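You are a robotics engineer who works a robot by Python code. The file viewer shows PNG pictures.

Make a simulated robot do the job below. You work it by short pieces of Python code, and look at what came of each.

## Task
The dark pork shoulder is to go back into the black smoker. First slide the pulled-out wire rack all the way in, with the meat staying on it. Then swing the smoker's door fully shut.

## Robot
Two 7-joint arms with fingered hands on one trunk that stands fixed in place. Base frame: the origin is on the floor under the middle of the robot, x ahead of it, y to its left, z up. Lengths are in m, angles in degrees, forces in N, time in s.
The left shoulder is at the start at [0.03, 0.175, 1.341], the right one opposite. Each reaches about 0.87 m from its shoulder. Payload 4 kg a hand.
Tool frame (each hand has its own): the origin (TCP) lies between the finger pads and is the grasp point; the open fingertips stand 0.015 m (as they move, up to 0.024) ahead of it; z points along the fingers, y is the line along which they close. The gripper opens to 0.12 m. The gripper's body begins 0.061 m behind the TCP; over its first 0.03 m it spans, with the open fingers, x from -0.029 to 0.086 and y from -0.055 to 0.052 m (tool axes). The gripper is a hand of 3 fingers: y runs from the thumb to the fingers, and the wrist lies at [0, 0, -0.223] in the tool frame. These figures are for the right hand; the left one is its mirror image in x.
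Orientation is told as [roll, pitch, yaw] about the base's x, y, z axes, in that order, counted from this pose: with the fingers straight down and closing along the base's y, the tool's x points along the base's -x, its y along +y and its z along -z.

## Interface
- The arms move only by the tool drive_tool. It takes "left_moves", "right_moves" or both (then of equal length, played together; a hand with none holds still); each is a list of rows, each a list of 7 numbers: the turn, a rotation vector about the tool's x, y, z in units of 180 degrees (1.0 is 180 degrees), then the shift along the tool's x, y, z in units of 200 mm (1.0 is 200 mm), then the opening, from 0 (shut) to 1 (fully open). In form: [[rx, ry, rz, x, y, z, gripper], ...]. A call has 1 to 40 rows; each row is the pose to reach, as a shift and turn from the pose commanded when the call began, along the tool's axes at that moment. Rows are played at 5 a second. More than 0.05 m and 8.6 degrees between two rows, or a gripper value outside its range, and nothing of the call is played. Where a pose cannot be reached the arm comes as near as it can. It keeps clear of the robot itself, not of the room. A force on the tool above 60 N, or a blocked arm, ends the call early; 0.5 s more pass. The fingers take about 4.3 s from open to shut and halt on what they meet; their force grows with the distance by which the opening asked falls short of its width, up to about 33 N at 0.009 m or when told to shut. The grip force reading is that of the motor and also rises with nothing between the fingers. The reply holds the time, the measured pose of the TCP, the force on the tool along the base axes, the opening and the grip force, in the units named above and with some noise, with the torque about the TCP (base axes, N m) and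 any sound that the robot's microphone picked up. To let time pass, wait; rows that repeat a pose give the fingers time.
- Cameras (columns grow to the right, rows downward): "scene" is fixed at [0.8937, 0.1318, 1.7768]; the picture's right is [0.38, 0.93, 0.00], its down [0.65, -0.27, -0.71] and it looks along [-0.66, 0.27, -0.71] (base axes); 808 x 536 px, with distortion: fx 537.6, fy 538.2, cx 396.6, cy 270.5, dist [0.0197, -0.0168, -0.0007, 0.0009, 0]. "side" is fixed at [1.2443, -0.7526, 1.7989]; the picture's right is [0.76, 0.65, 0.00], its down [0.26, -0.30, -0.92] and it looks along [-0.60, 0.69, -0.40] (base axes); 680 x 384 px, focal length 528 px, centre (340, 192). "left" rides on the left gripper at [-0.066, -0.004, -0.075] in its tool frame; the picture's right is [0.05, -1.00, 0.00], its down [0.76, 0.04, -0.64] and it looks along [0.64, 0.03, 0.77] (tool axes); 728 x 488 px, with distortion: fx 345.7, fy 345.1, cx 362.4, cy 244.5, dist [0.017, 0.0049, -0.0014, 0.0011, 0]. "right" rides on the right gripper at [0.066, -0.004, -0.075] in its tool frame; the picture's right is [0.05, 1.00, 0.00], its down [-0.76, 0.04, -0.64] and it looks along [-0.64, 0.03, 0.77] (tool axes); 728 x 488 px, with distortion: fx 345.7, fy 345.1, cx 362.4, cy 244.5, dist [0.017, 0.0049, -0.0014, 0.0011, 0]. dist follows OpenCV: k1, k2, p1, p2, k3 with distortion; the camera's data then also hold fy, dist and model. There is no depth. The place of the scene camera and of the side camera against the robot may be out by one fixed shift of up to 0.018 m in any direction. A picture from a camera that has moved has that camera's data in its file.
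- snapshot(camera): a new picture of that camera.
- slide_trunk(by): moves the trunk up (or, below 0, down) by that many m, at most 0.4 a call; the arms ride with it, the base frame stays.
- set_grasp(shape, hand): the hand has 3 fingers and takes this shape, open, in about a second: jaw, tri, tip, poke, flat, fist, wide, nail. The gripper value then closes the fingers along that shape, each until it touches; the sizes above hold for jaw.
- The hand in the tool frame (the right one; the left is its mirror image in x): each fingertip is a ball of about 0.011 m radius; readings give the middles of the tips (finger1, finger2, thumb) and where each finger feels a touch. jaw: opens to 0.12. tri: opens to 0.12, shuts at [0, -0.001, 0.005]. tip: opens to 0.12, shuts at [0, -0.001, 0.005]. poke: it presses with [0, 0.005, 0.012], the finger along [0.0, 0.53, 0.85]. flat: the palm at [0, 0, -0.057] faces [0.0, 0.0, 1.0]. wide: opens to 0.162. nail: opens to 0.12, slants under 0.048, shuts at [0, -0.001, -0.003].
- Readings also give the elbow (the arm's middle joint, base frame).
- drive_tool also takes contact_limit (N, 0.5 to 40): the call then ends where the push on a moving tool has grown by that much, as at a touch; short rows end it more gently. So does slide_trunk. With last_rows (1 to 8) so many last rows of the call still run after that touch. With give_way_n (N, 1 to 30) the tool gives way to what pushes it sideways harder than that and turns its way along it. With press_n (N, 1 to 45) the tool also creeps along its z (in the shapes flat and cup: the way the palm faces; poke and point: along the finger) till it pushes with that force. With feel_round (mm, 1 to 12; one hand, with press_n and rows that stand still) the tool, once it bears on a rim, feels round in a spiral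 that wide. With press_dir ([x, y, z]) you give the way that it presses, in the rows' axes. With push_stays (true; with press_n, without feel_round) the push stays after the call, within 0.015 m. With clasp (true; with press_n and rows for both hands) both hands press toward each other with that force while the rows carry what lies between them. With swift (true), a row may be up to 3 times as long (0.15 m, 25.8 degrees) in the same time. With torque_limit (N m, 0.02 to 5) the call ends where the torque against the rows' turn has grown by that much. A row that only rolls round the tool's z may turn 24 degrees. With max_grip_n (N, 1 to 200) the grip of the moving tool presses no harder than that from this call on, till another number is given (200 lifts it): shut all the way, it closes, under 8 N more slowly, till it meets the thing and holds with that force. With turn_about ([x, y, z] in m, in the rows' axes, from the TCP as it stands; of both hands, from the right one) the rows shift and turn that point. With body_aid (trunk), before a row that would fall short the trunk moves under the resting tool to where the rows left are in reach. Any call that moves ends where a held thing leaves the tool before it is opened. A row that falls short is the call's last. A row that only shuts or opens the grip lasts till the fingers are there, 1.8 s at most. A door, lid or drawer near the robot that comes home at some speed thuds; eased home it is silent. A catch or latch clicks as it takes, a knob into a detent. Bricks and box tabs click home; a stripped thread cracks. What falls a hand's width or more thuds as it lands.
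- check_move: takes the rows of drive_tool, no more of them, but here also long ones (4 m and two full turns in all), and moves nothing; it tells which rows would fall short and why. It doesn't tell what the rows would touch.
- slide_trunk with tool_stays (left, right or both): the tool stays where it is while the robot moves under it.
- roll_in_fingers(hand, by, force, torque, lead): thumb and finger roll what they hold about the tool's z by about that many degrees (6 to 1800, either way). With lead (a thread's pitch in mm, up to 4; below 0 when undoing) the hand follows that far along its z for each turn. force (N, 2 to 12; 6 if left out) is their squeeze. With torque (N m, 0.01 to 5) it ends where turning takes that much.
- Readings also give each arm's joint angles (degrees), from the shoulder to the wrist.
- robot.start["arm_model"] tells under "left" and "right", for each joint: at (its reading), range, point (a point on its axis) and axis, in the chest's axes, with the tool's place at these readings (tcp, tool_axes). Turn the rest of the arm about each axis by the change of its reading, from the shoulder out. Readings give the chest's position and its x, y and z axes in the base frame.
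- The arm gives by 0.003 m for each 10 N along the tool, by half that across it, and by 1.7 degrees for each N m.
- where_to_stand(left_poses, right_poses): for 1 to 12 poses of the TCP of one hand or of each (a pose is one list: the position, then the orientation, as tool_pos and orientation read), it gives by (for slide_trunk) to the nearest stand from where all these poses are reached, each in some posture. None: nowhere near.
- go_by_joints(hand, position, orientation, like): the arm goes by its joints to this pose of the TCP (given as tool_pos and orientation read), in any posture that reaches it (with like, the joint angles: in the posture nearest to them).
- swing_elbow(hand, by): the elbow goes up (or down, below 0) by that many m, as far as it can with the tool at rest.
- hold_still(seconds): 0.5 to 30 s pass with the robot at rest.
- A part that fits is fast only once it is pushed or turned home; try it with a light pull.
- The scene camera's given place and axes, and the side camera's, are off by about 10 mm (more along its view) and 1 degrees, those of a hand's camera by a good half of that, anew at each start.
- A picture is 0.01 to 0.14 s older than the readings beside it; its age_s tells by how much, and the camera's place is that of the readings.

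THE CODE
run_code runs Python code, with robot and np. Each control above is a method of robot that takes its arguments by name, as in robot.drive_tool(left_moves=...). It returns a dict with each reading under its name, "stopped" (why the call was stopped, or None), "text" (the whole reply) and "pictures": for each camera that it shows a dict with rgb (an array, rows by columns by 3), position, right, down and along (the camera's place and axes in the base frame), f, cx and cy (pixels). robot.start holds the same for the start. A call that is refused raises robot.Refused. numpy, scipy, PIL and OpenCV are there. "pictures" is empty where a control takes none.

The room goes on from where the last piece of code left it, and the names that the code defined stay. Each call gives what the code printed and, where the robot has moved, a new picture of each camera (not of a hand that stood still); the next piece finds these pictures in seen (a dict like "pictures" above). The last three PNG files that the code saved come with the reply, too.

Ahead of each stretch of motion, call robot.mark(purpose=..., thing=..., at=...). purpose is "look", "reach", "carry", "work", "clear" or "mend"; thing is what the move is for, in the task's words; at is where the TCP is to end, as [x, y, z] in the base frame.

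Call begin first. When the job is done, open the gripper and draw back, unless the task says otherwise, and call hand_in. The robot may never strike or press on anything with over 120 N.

Request:
begin()

```text
The code runs in /workdir/runs/start0.
time: 0.0
left_tool_pos: [0.1516, 0.5432, 1.3088]
left_orientation: [0.0, 0.1, 0.0]
left_ft_force: [-0.1, 0.6, 0.3]
left_ft_torque: [0.01, 0.01, 0.03]
left_grip_width: 0.12
left_gripper_force: 0.1
left_shape: jaw
left_fingertips: [[-0.0148, 0.0711, 0.0053], [0.015, 0.0714, 0.0052], [-0.0001, -0.072, 0.0028]]
left_joint angles: [47.2, -7.0, -17.3, 108.8, -12.1, 60.1, 29.7]
left_elbow: [0.0172, 0.2928, 1.6543]
right_tool_pos: [0.446, 0.0371, 1.2889]
right_orientation: [0.0, 0.0, 0.0]
right_ft_force: [0.0, -0.5, -0.5]
right_ft_torque: [-0.01, 0.03, 0.02]
right_grip_width: 0.1199
right_gripper_force: 0.2
right_shape: jaw
right_fingertips: [[0.0153, 0.0701, 0.0049], [-0.0153, 0.0698, 0.0044], [0.0, -0.0717, 0.0019]]
right_joint angles: [-35.3, 36.1, -5.0, 91.9, -15.9, 63.6, -50.5]
right_elbow: [0.2127, -0.1401, 1.6173]
trunk travel left (down, up): [-0.403, 0.137]
chest position: [0.0004, 0.0007, 1.3407]
chest axes: [[1.0, 0.0, -0.0002], [0.0, 1.0, -0.0001], [0.0002, 0.0001, 1.0]]
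at 0 s; pictures: scene, right, left, side
```

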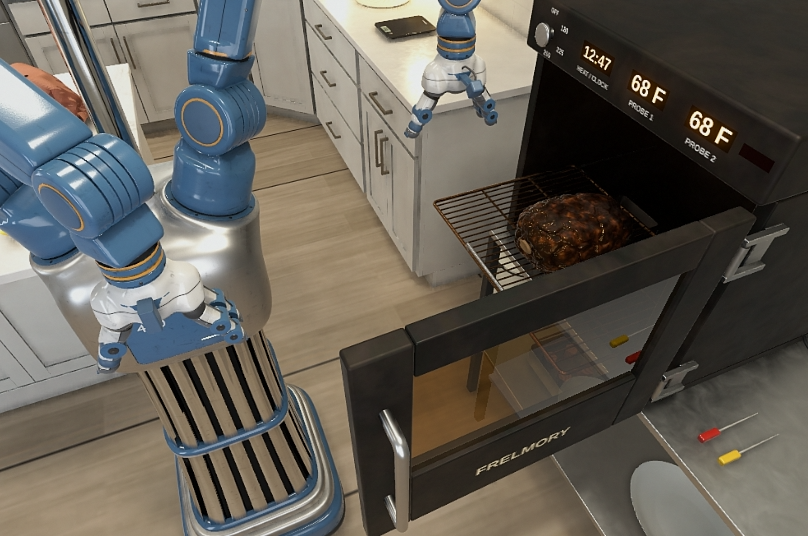

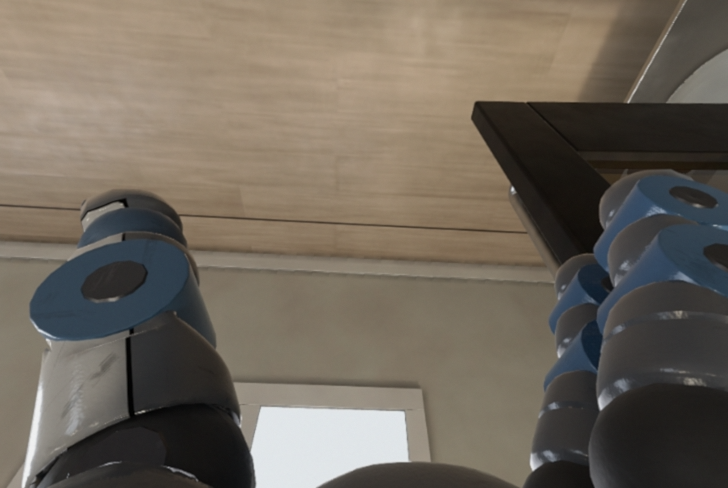

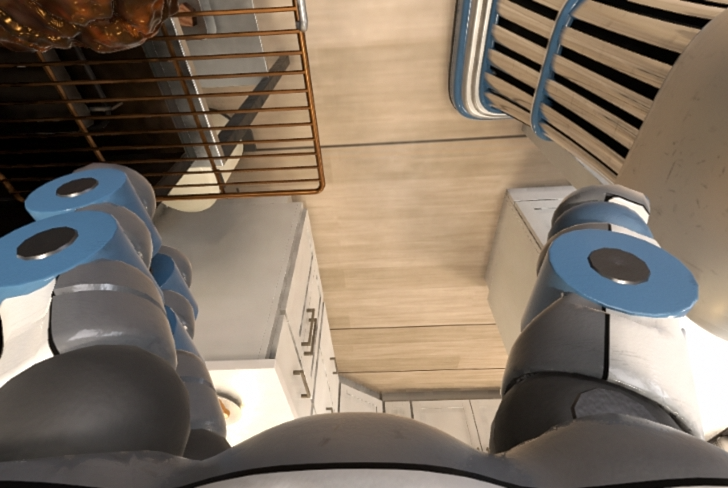

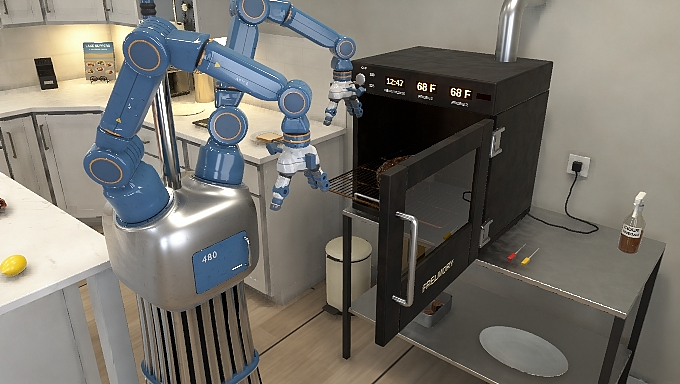

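```python
import numpy as np, cv2, json
from PIL import Image
S=robot.start
print(S.keys())
P0=S['pictures']
for k,v in P0.items():
    print(k,{a:(b if a!='rgb' else b.shape) for a,b in v.items()})
print(S['arm_model'])
def crop(p,box,s,name):
    im=Image.fromarray(np.asarray(p['rgb']).astype(np.uint8)).crop(box)
    im=im.resize((im.width*s,im.height*s),Image.LANCZOS); im.save(name)
for k in P0: Image.fromarray(np.asarray(P0[k]['rgb']).astype(np.uint8)).save(f's0_{k}.png')
crop(P0['scene'],(320,120,808,536),3,'a.png')
crop(P0['side'],(300,30,580,360),4,'b.png')
crop(P0['left'],(0,0,400,260),3,'c.png')
```

```text
dict_keys(['stopped', 'text', 'time', 'left_tool_pos', 'left_orientation', 'left_ft_force', 'left_ft_torque', 'left_grip_width', 'left_gripper_force', 'left_shape', 'left_fingertips', 'left_joint angles', 'left_elbow', 'right_tool_pos', 'right_orientation', 'right_ft_force', 'right_ft_torque', 'right_grip_width', 'right_gripper_force', 'right_shape', 'right_fingertips', 'right_joint angles', 'right_elbow', 'trunk travel left (down, up)', 'chest position', 'chest axes', 'pictures', 'arm_model'])
scene {'position': array([0.8937, 0.1318, 1.7768]), 'right': array([0.3782, 0.9257, 0.    ]), 'down': array([ 0.6528, -0.2667, -0.7091]), 'along': array([-0.6564,  0.2682, -0.7051]), 'f': 537.6, 'cx': 396.6, 'cy': 270.5, 'fy': 538.2, 'dist': array([ 0.0197, -0.0168, -0.0007,  0.0009,  0.    ]), 'model': 'radial', 'age_s': 0.041, 'rgb': (536, 808, 3)}
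right {'position': array([0.3792, 0.0335, 1.3647]), 'right': array([-0.0532,  0.9985, -0.001 ]), 'down': array([0.7651, 0.0415, 0.6426]), 'along': array([ 0.6418,  0.0335, -0.7662]), 'f': 345.7, 'cx': 362.4, 'cy': 244.5, 'fy': 345.1, 'dist': array([ 0.017 ,  0.0049, -0.0014,  0.0011,  0.    ]), 'model': 'radial', 'age_s': 0.044, 'rgb': (488, 728, 3)}
left {'position': array([0.2173, 0.5376, 1.3841]), 'right': array([-5.460e-02, -9.985e-01, -5.000e-04]), 'down': array([-0.764 ,  0.0415,  0.6439]), 'along': array([-0.6429,  0.0355, -0.7652]), 'f': 345.7, 'cx': 362.4, 'cy': 244.5, 'fy': 345.1, 'dist': array([ 0.017 ,  0.0049, -0.0014,  0.0011,  0.    ]), 'model': 'radial', 'age_s': 0.037, 'rgb': (488, 728, 3)}
side {'position': array([ 1.2443, -0.7526,  1.7989]), 'right': array([0.7576, 0.6527, 0.    ]), 'down': array([ 0.2623, -0.3044, -0.9157]), 'along': array([-0.5977,  0.6937, -0.4019]), 'f': 527.5, 'cx': 340.0, 'cy': 192.0, 'age_s': 0.046, 'rgb': (384, 680, 3)}
{'left': {'at': [47.21, -7.02, -17.25, 108.82, -12.15, 60.13, 29.75], 'range': [[-129.0, 129.0], [-84.0, 118.0], [-147.0, 147.0], [2.0, 147.0], [-164.0, 164.0], [-115.0, 115.0], [-172.0, 172.0]], 'point': [[0.0297, 0.1201, -0.1501], [0.0297, 0.1749, 0.0002], [0.0214, 0.2005, 0.0964], [0.0173, 0.2919, 0.3136], [0.0617, 0.3849, 0.2952], [0.1516, 0.5422, 0.1912], [0.1516, 0.5422, 0.1212]], 'axis': [[-0.0002, 0.3428, 0.9394], [-0.7338, 0.6381, -0.2331], [0.0832, -0.2561, -0.9631], [-0.9008, 0.394, -0.1826], [-0.4303, -0.7529, 0.4979], [-0.8683, 0.4961, -0.0001], [-0.0002, 0.0, 1.0]], 'slides': [False, False, False, False, False, False, False], 'tcp': [0.1517, 0.5422, -0.0314], 'tool_axes': [[-1.0, 0.0, -0.0002], [0.0, 1.0, 0.0], [0.0002, 0.0, -1.0]]}, 'right': {'at': [-35.31, 36.07, -4.98, 91.95, -15.86, 63.56, -50.46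], 'range': [[-129.0, 129.0], [-84.0, 118.0], [-147.0, 147.0], [2.0, 147.0], [-164.0, 164.0], [-115.0, 115.0], [-172.0, 172.0]], 'point': [[0.0297, -0.1202, -0.1501], [0.0297, -0.1751, 0.0002], [0.0776, -0.1709, 0.0877], [0.215, -0.1404, 0.2768], [0.301, -0.0821, 0.2641], [0.4453, 0.0369, 0.1711], [0.4453, 0.0369, 0.1011]], 'axis': [[0.0002, 0.343, -0.9394], [-0.578, 0.7666, 0.2797], [0.4802, 0.0424, 0.8761], [-0.5186, 0.8193, 0.2446], [0.6907, 0.57, -0.445], [-0.6366, 0.7712, -0.0002], [0.0003, 0.0, -1.0]], 'slides': [False, False, False, False, False, False, False], 'tcp': [0.4453, 0.0369, -0.0515], 'tool_axes': [[-1.0, 0.0001, -0.0003], [0.0001, 1.0, 0.0], [0.0003, 0.0, -1.0]]}}
at 0 s; pictures: a.png, b.png, c.png
```

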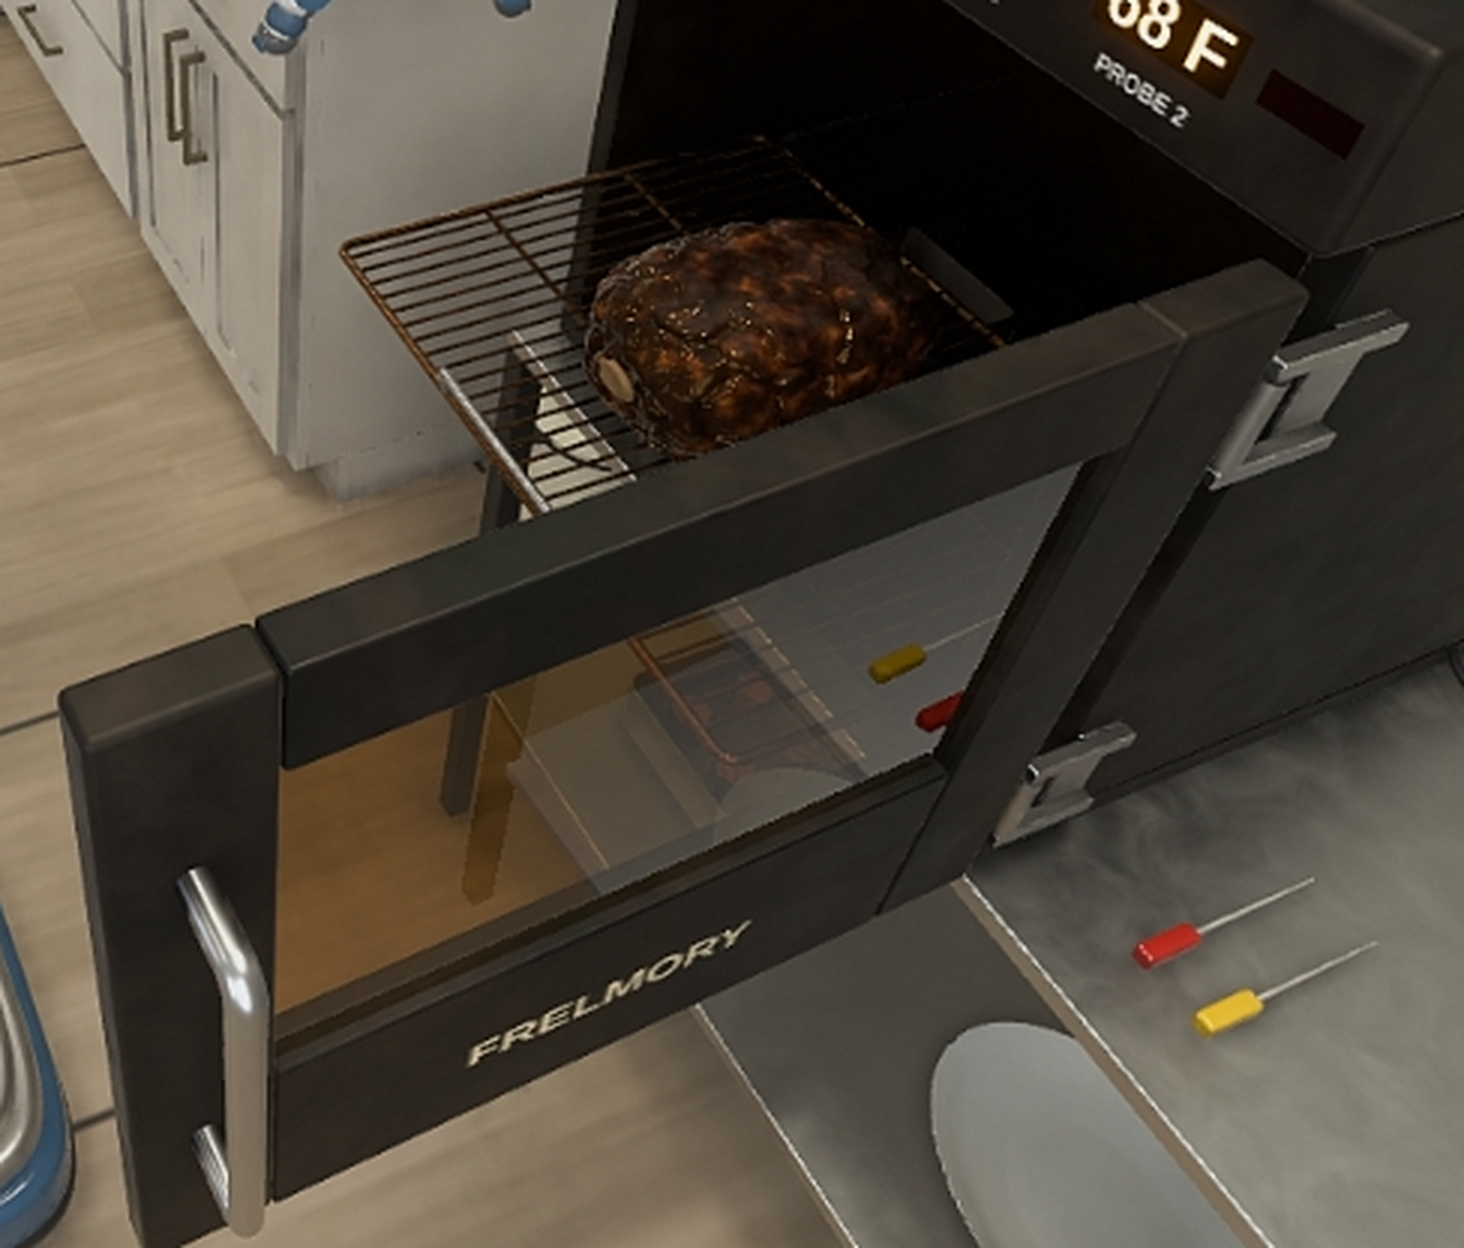

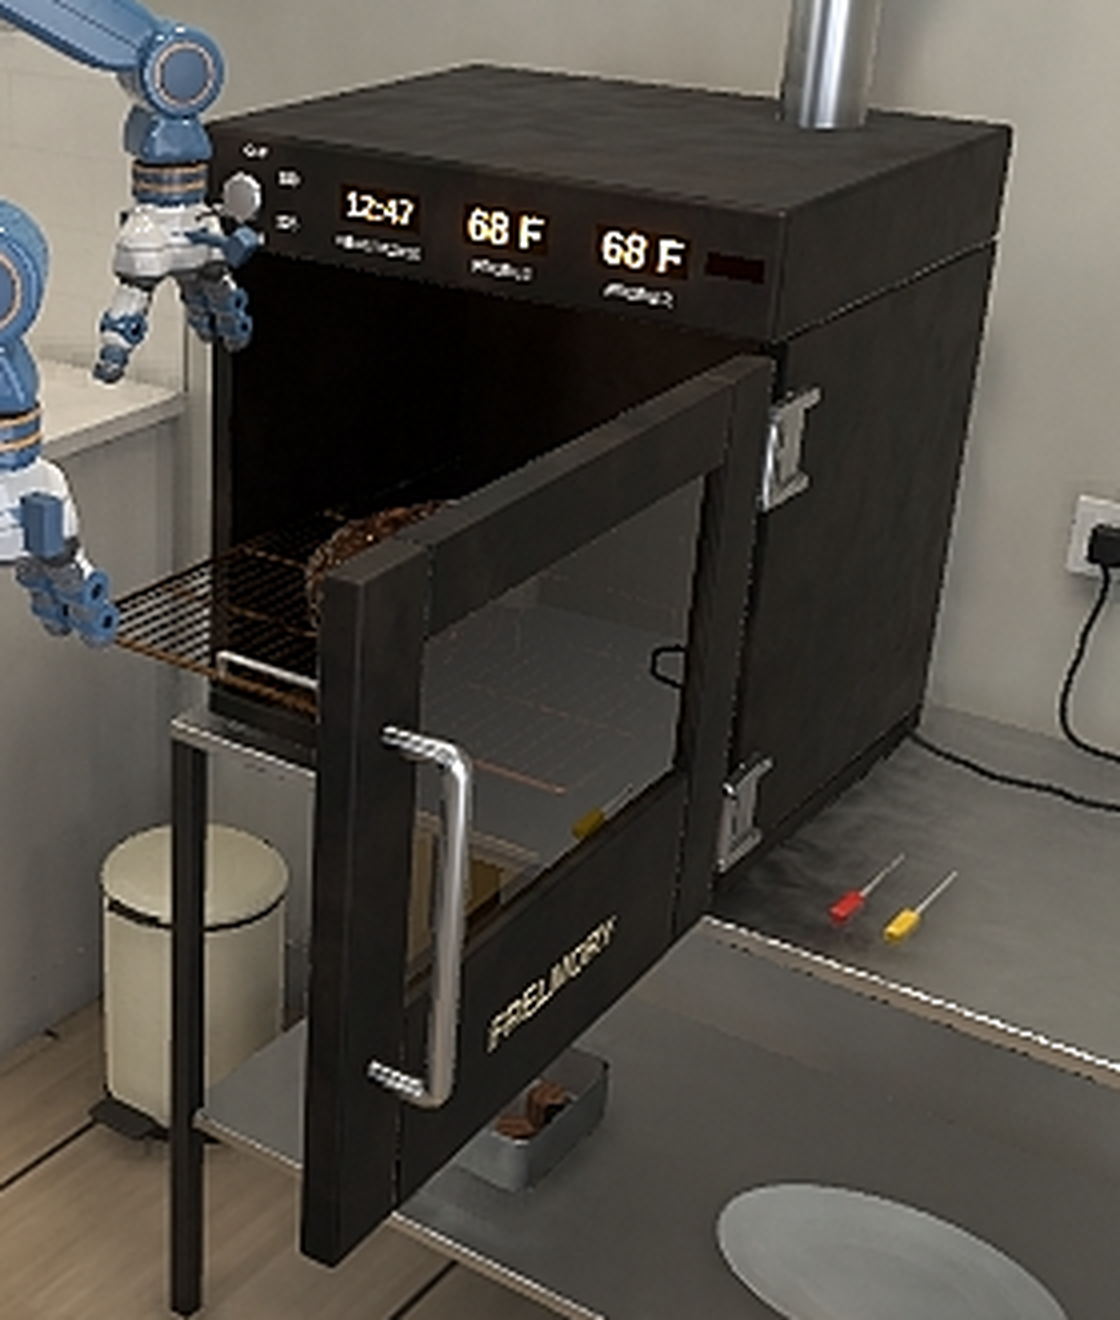

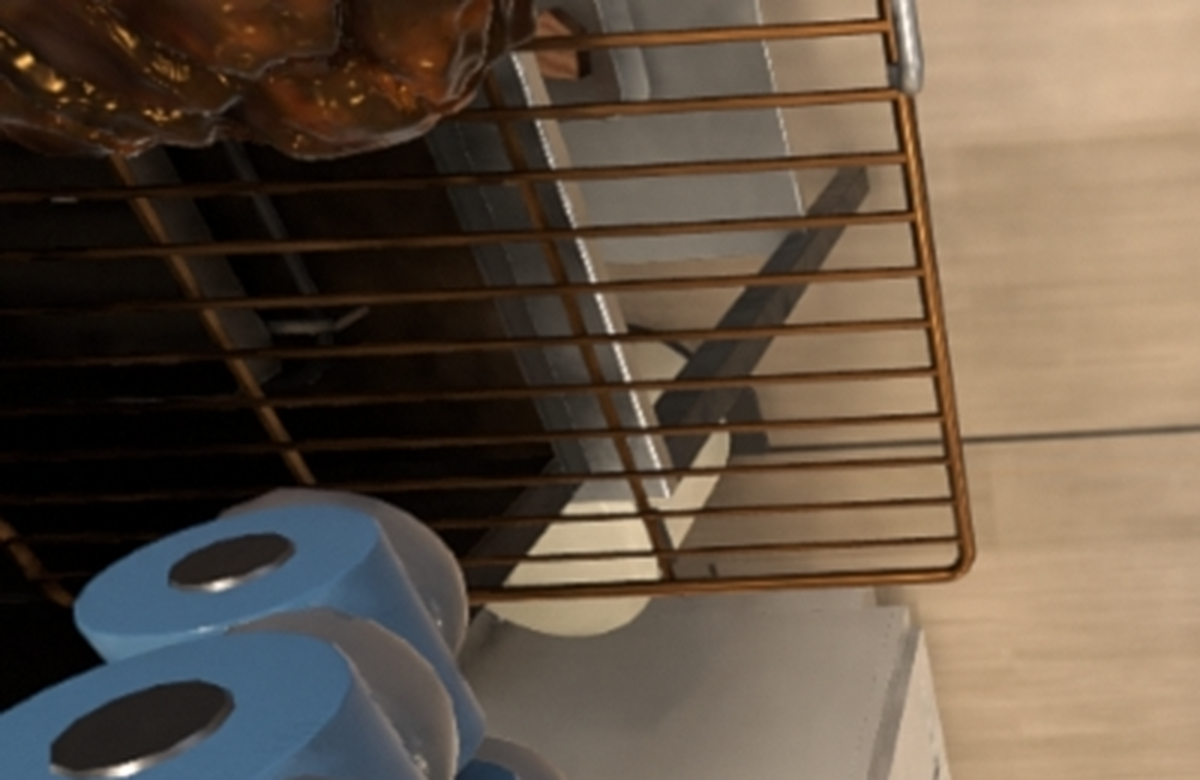

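```python
def K(p): return np.array([[p['f'],0,p['cx']],[0,p.get('fy',p['f']),p['cy']],[0,0,1.]])
def Rm(p):
    R=np.array([p['right'],p['down'],p['along']],float)
    u,s,vt=np.linalg.svd(R); return u@vt
def dist(p): return np.array(p.get('dist',np.zeros(5)),float)
def ray(p,uv):
    n=cv2.undistortPoints(np.array([[uv]],float),K(p),dist(p))[0,0]
    d=Rm(p).T@np.array([n[0],n[1],1.]); return np.array(p['position'],float),d/np.linalg.norm(d)
def proj(p,X):
    X=np.atleast_2d(X).astype(float); Xc=(X-np.array(p['position']))@Rm(p).T
    return cv2.projectPoints(Xc,np.zeros(3),np.zeros(3),K(p),dist(p))[0][:,0]
def tri(*obs):
    A=np.zeros((3,3));b=np.zeros(3);rs=[ray(p,uv) for p,uv in obs]
    for o,d in rs:
        M=np.eye(3)-np.outer(d,d);A+=M;b+=M@o
    X=np.linalg.solve(A,b)
    return X.round(4),[round(float(np.linalg.norm(np.cross(X-o,d))),4) for o,d in rs]
def onz(p,uv,z):
    o,d=ray(p,uv); return (o+d*(z-o[2])/d[2]).round(4)
A=lambda X,Y:(P0['scene'],(320+(X+.5)/3-.5,120+(Y+.5)/3-.5))
B=lambda X,Y:(P0['side'],(300+(X+.5)/4-.5,30+(Y+.5)/4-.5))
C=lambda X,Y:(P0['left'],((X+.5)/3-.5,(Y+.5)/3-.5))
D=lambda X,Y:(P0['right'],(X,Y))
print('rack front-left corner',tri(A(344,247),C(968,574)))
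print('rack handle left top',tri(A(445,372),B(222,656),C(912,82)), tri(A(445,372),C(912,82)))
print('rack cross1 left',tri(A(487,210),C(668,585)))
print('rack front-right corner',tri(A(728,762),B(565,792)))
print('table front-left corner',tri(A(515,333),B(172,722),C(668,496)))
print('door top free outer',tri(A(85,750),B(357,586)))
print('door top free inner',tri(A(60,695),B(322,578),D(476,102)),tri(A(60,695),D(476,102)))
print('door top seam inner',tri(A(254,620),D(526,102)))
print('door top seam outer',tri(A(282,670),B(432,546)))
print('door top hinge outer',tri(A(1305,290),B(772,360)))
print('door top hinge inner',tri(A(1262,258),B(738,354)))
print('handle top root',tri(A(190,880),B(388,735)))
print('handle bottom root',tri(A(203,1138),B(374,1072)))
print('handle top bend',tri(A(245,990),B(458,760)))
print('handle bottom bend',tri(A(245,1220),B(438,1095)))
print('panel bottom right',tri(A(1320,255),B(778,343)))
print('panel top right',tri(A(1440,52),B(782,215)))
print('hinge up top',tri(A(1278,365),B(775,412)))
print('hinge up bot',tri(A(1215,480),B(766,508)))
print('hinge low top',tri(A(1035,770),B(728,790)))
print('hinge low bot',tri(A(998,840),B(723,866)))
print('knob',tri((P0['scene'],(543,35)),B(240,195)))
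print('red probe',tri(A(1167,945),B(848,905)))
print('yellow probe',tri(A(1228,1012),B(902,925)))
def bright(p,box,s,name,g=0.45):
    a=np.asarray(p['rgb']).astype(float)/255
    im=Image.fromarray((a**g*255).astype(np.uint8)).crop(box)
    im.resize((im.width*s,im.height*s),Image.LANCZOS).save(name)
bright(P0['scene'],(380,0,808,330),3,'a.png')
bright(P0['side'],(260,30,560,260),5,'b.png')
for h in ['left','right']:
    tp=np.array(S[h+'_tool_pos']);R0=np.diag([-1,1,-1.])
    T=tp+np.array(S[h+'_fingertips'])@R0.T
    print(h,proj(P0['scene'],T),proj(P0['side'],T))
```

```text
rack front-left corner (array([-0.0211,  0.6035,  0.9872]), [0.0007, 0.0007])
rack handle left top (array([0.1692, 0.588 , 1.0309]), [0.0097, 0.0099, 0.0036]) (array([0.167 , 0.5931, 1.0143]), [0.0011, 0.0011])
rack cross1 left (array([-0.0189,  0.7337,  0.9892]), [0.0034, 0.0034])
rack front-right corner (array([0.5198, 0.5804, 1.0242]), [0.0021, 0.0021])
table front-left corner (array([-0.0634,  0.801 ,  0.8144]), [0.0117, 0.0145, 0.0052])
door top free outer (array([0.5805, 0.203 , 1.3282]), [0.0062, 0.0062])
door top free inner (array([0.4849, 0.1794, 1.2559]), [0.0424, 0.0891, 0.1205]) (array([0.4434, 0.1733, 1.1365]), [0.0616, 0.0616])
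door top seam inner (array([0.4478, 0.2462, 1.1294]), [0.093, 0.093])
door top seam outer (array([0.5819, 0.2757, 1.3344]), [0.0038, 0.0038])
door top hinge outer (array([0.5782, 0.7359, 1.354 ]), [0.0013, 0.0013])
door top hinge inner (array([0.5516, 0.7386, 1.3525]), [0.0038, 0.0038])
handle top root (array([0.5808, 0.2397, 1.2184]), [0.004, 0.004])
handle bottom root (array([0.5788, 0.2434, 0.9645]), [0.0027, 0.0027])
handle top bend (array([0.6306, 0.2425, 1.2168]), [0.0034, 0.0034])
handle bottom bend (array([0.6252, 0.2481, 0.9659]), [0.0009, 0.0009])
panel bottom right (array([0.5755, 0.7428, 1.3661]), [0.0014, 0.0014])
panel top right (array([0.575 , 0.734 , 1.4641]), [0.0029, 0.0029])
hinge up top (array([0.5808, 0.7453, 1.3112]), [0.0006, 0.0006])
hinge up bot (array([0.5735, 0.766 , 1.2252]), [0.0003, 0.0003])
hinge low top (array([0.5632, 0.7839, 0.9611]), [0.001, 0.001])
hinge low bot (array([0.5662, 0.785 , 0.8873]), [0.0007, 0.0007])
knob (array([0.0427, 0.7661, 1.3908]), [0.0157, 0.0157])
red probe (array([0.6515, 0.8599, 0.8477]), [0.0002, 0.0002])
yellow probe (array([0.6989, 0.8633, 0.8445]), [0.0008, 0.0008])
left [[494.99823124 116.78388598]
 [486.82678381 108.88904603]
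 [416.48830246 127.68347225]] [[362.25868    119.78900899]
 [355.51353912 118.17447651]
 [331.01991379 127.51368644]]
right [[231.46977602 315.39357443]
 [235.78008419 333.8723584 ]
 [103.39884181 360.69430234]] [[317.43573414 190.49168737]
 [326.64397477 193.64879194]
 [279.19336025 210.20143023]]
at 0 s; pictures: a.png, b.png
```

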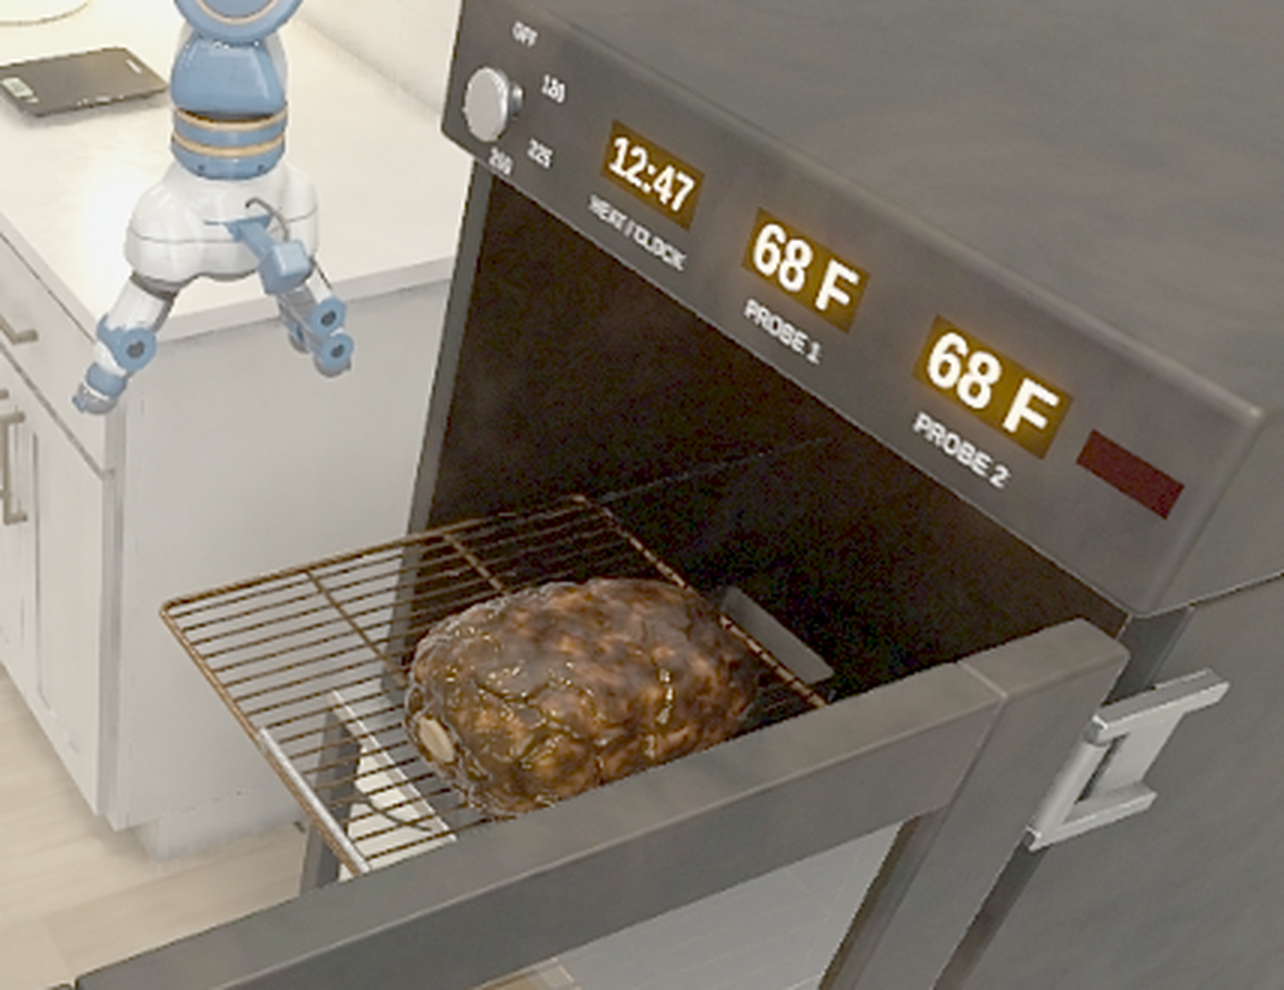

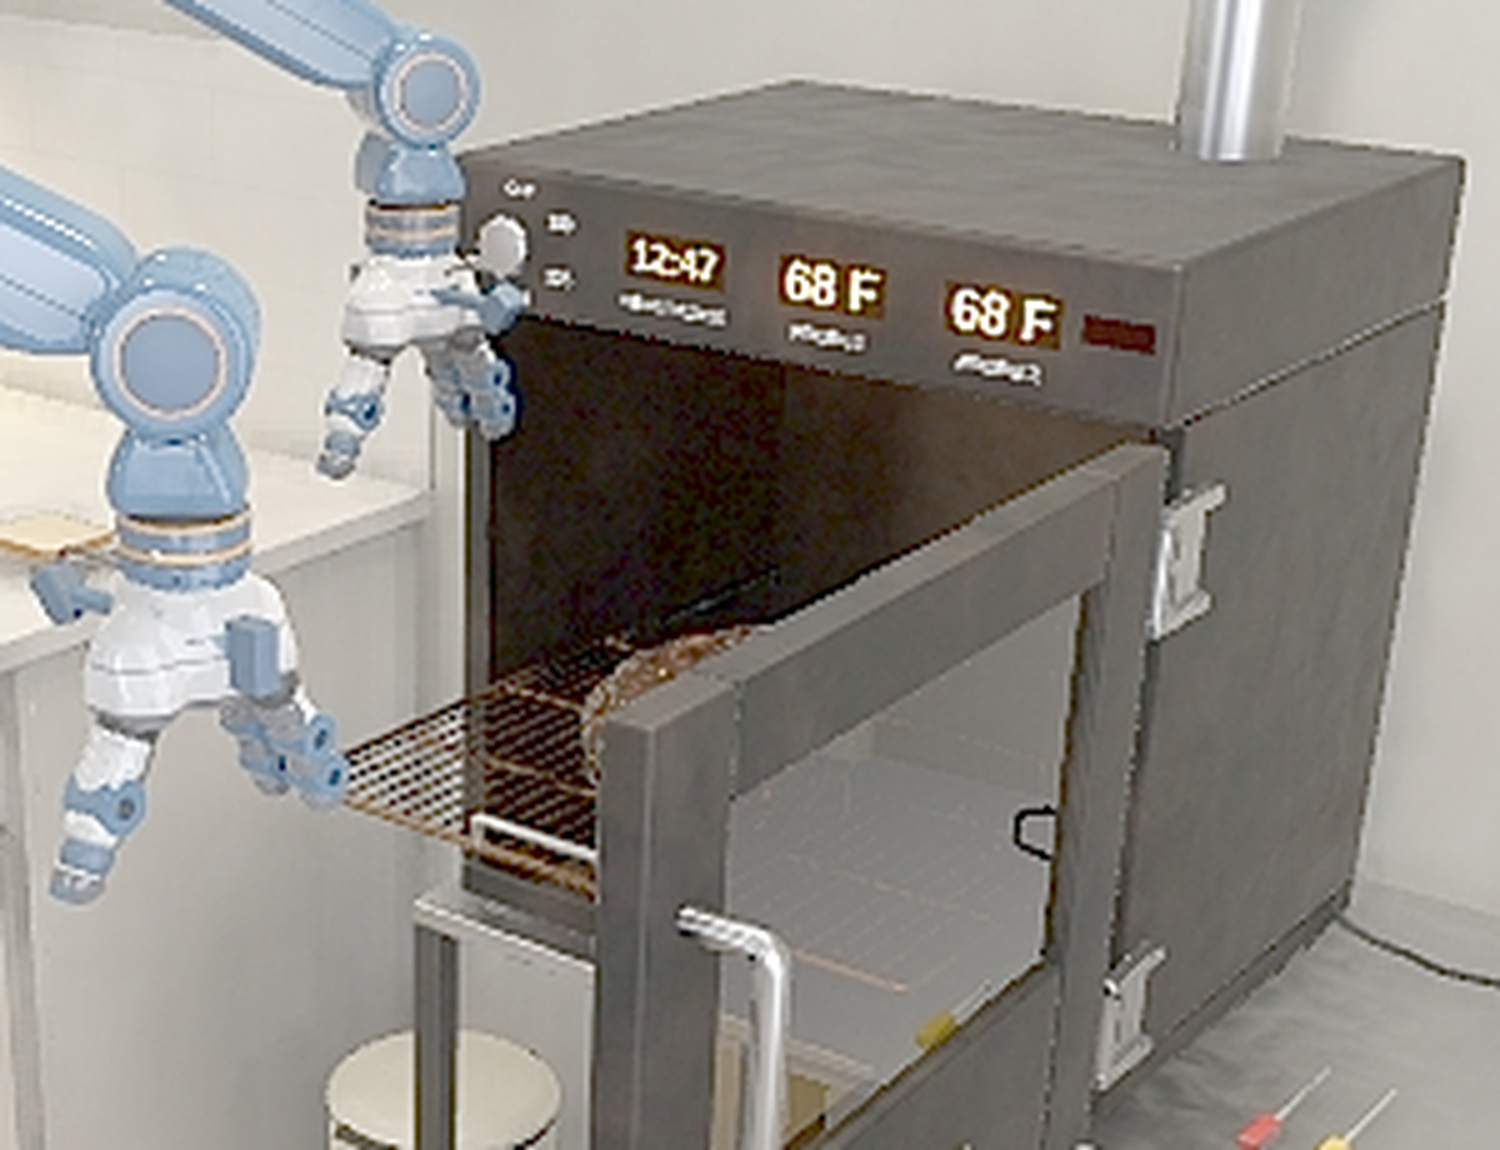

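```python
from PIL import ImageDraw
from scipy.spatial.transform import Rotation as Rot
def zoom(p,box,s,g=0.7,pts=None):
    a=np.asarray(p['rgb']).astype(float)/255
    im=Image.fromarray((a**g*255).astype(np.uint8)).crop(box)
    im=im.resize((im.width*s,im.height*s),Image.BICUBIC)
    d=ImageDraw.Draw(im)
    if pts is not None:
        for u,v in proj(p,pts):
            x=(u-box[0]+.5)*s;y=(v-box[1]+.5)*s
            d.line([x-5,y,x+5,y],fill=(255,0,0));d.line([x,y-5,x,y+5],fill=(255,0,0))
    return im
cp=np.array(S['chest position'])
pts=[]
for h in ['left','right']:
    tp=np.array(S[h+'_tool_pos']);R0=np.diag([-1,1,-1.])
    pts+=list(tp+np.array(S[h+'_fingertips'])@R0.T)
    pts+=list(cp+np.array(S['arm_model'][h]['point']))
pts=np.array(pts)
zoom(P0['scene'],(0,0,520,400),3,pts=pts).save('a.png')
zoom(P0['side'],(70,0,390,230),5,pts=pts).save('b.png')
zoom(P0['right'],(430,0,728,320),4,g=0.5).save('c.png')
```

```text
at 0 s; pictures: a.png, b.png, c.png
```

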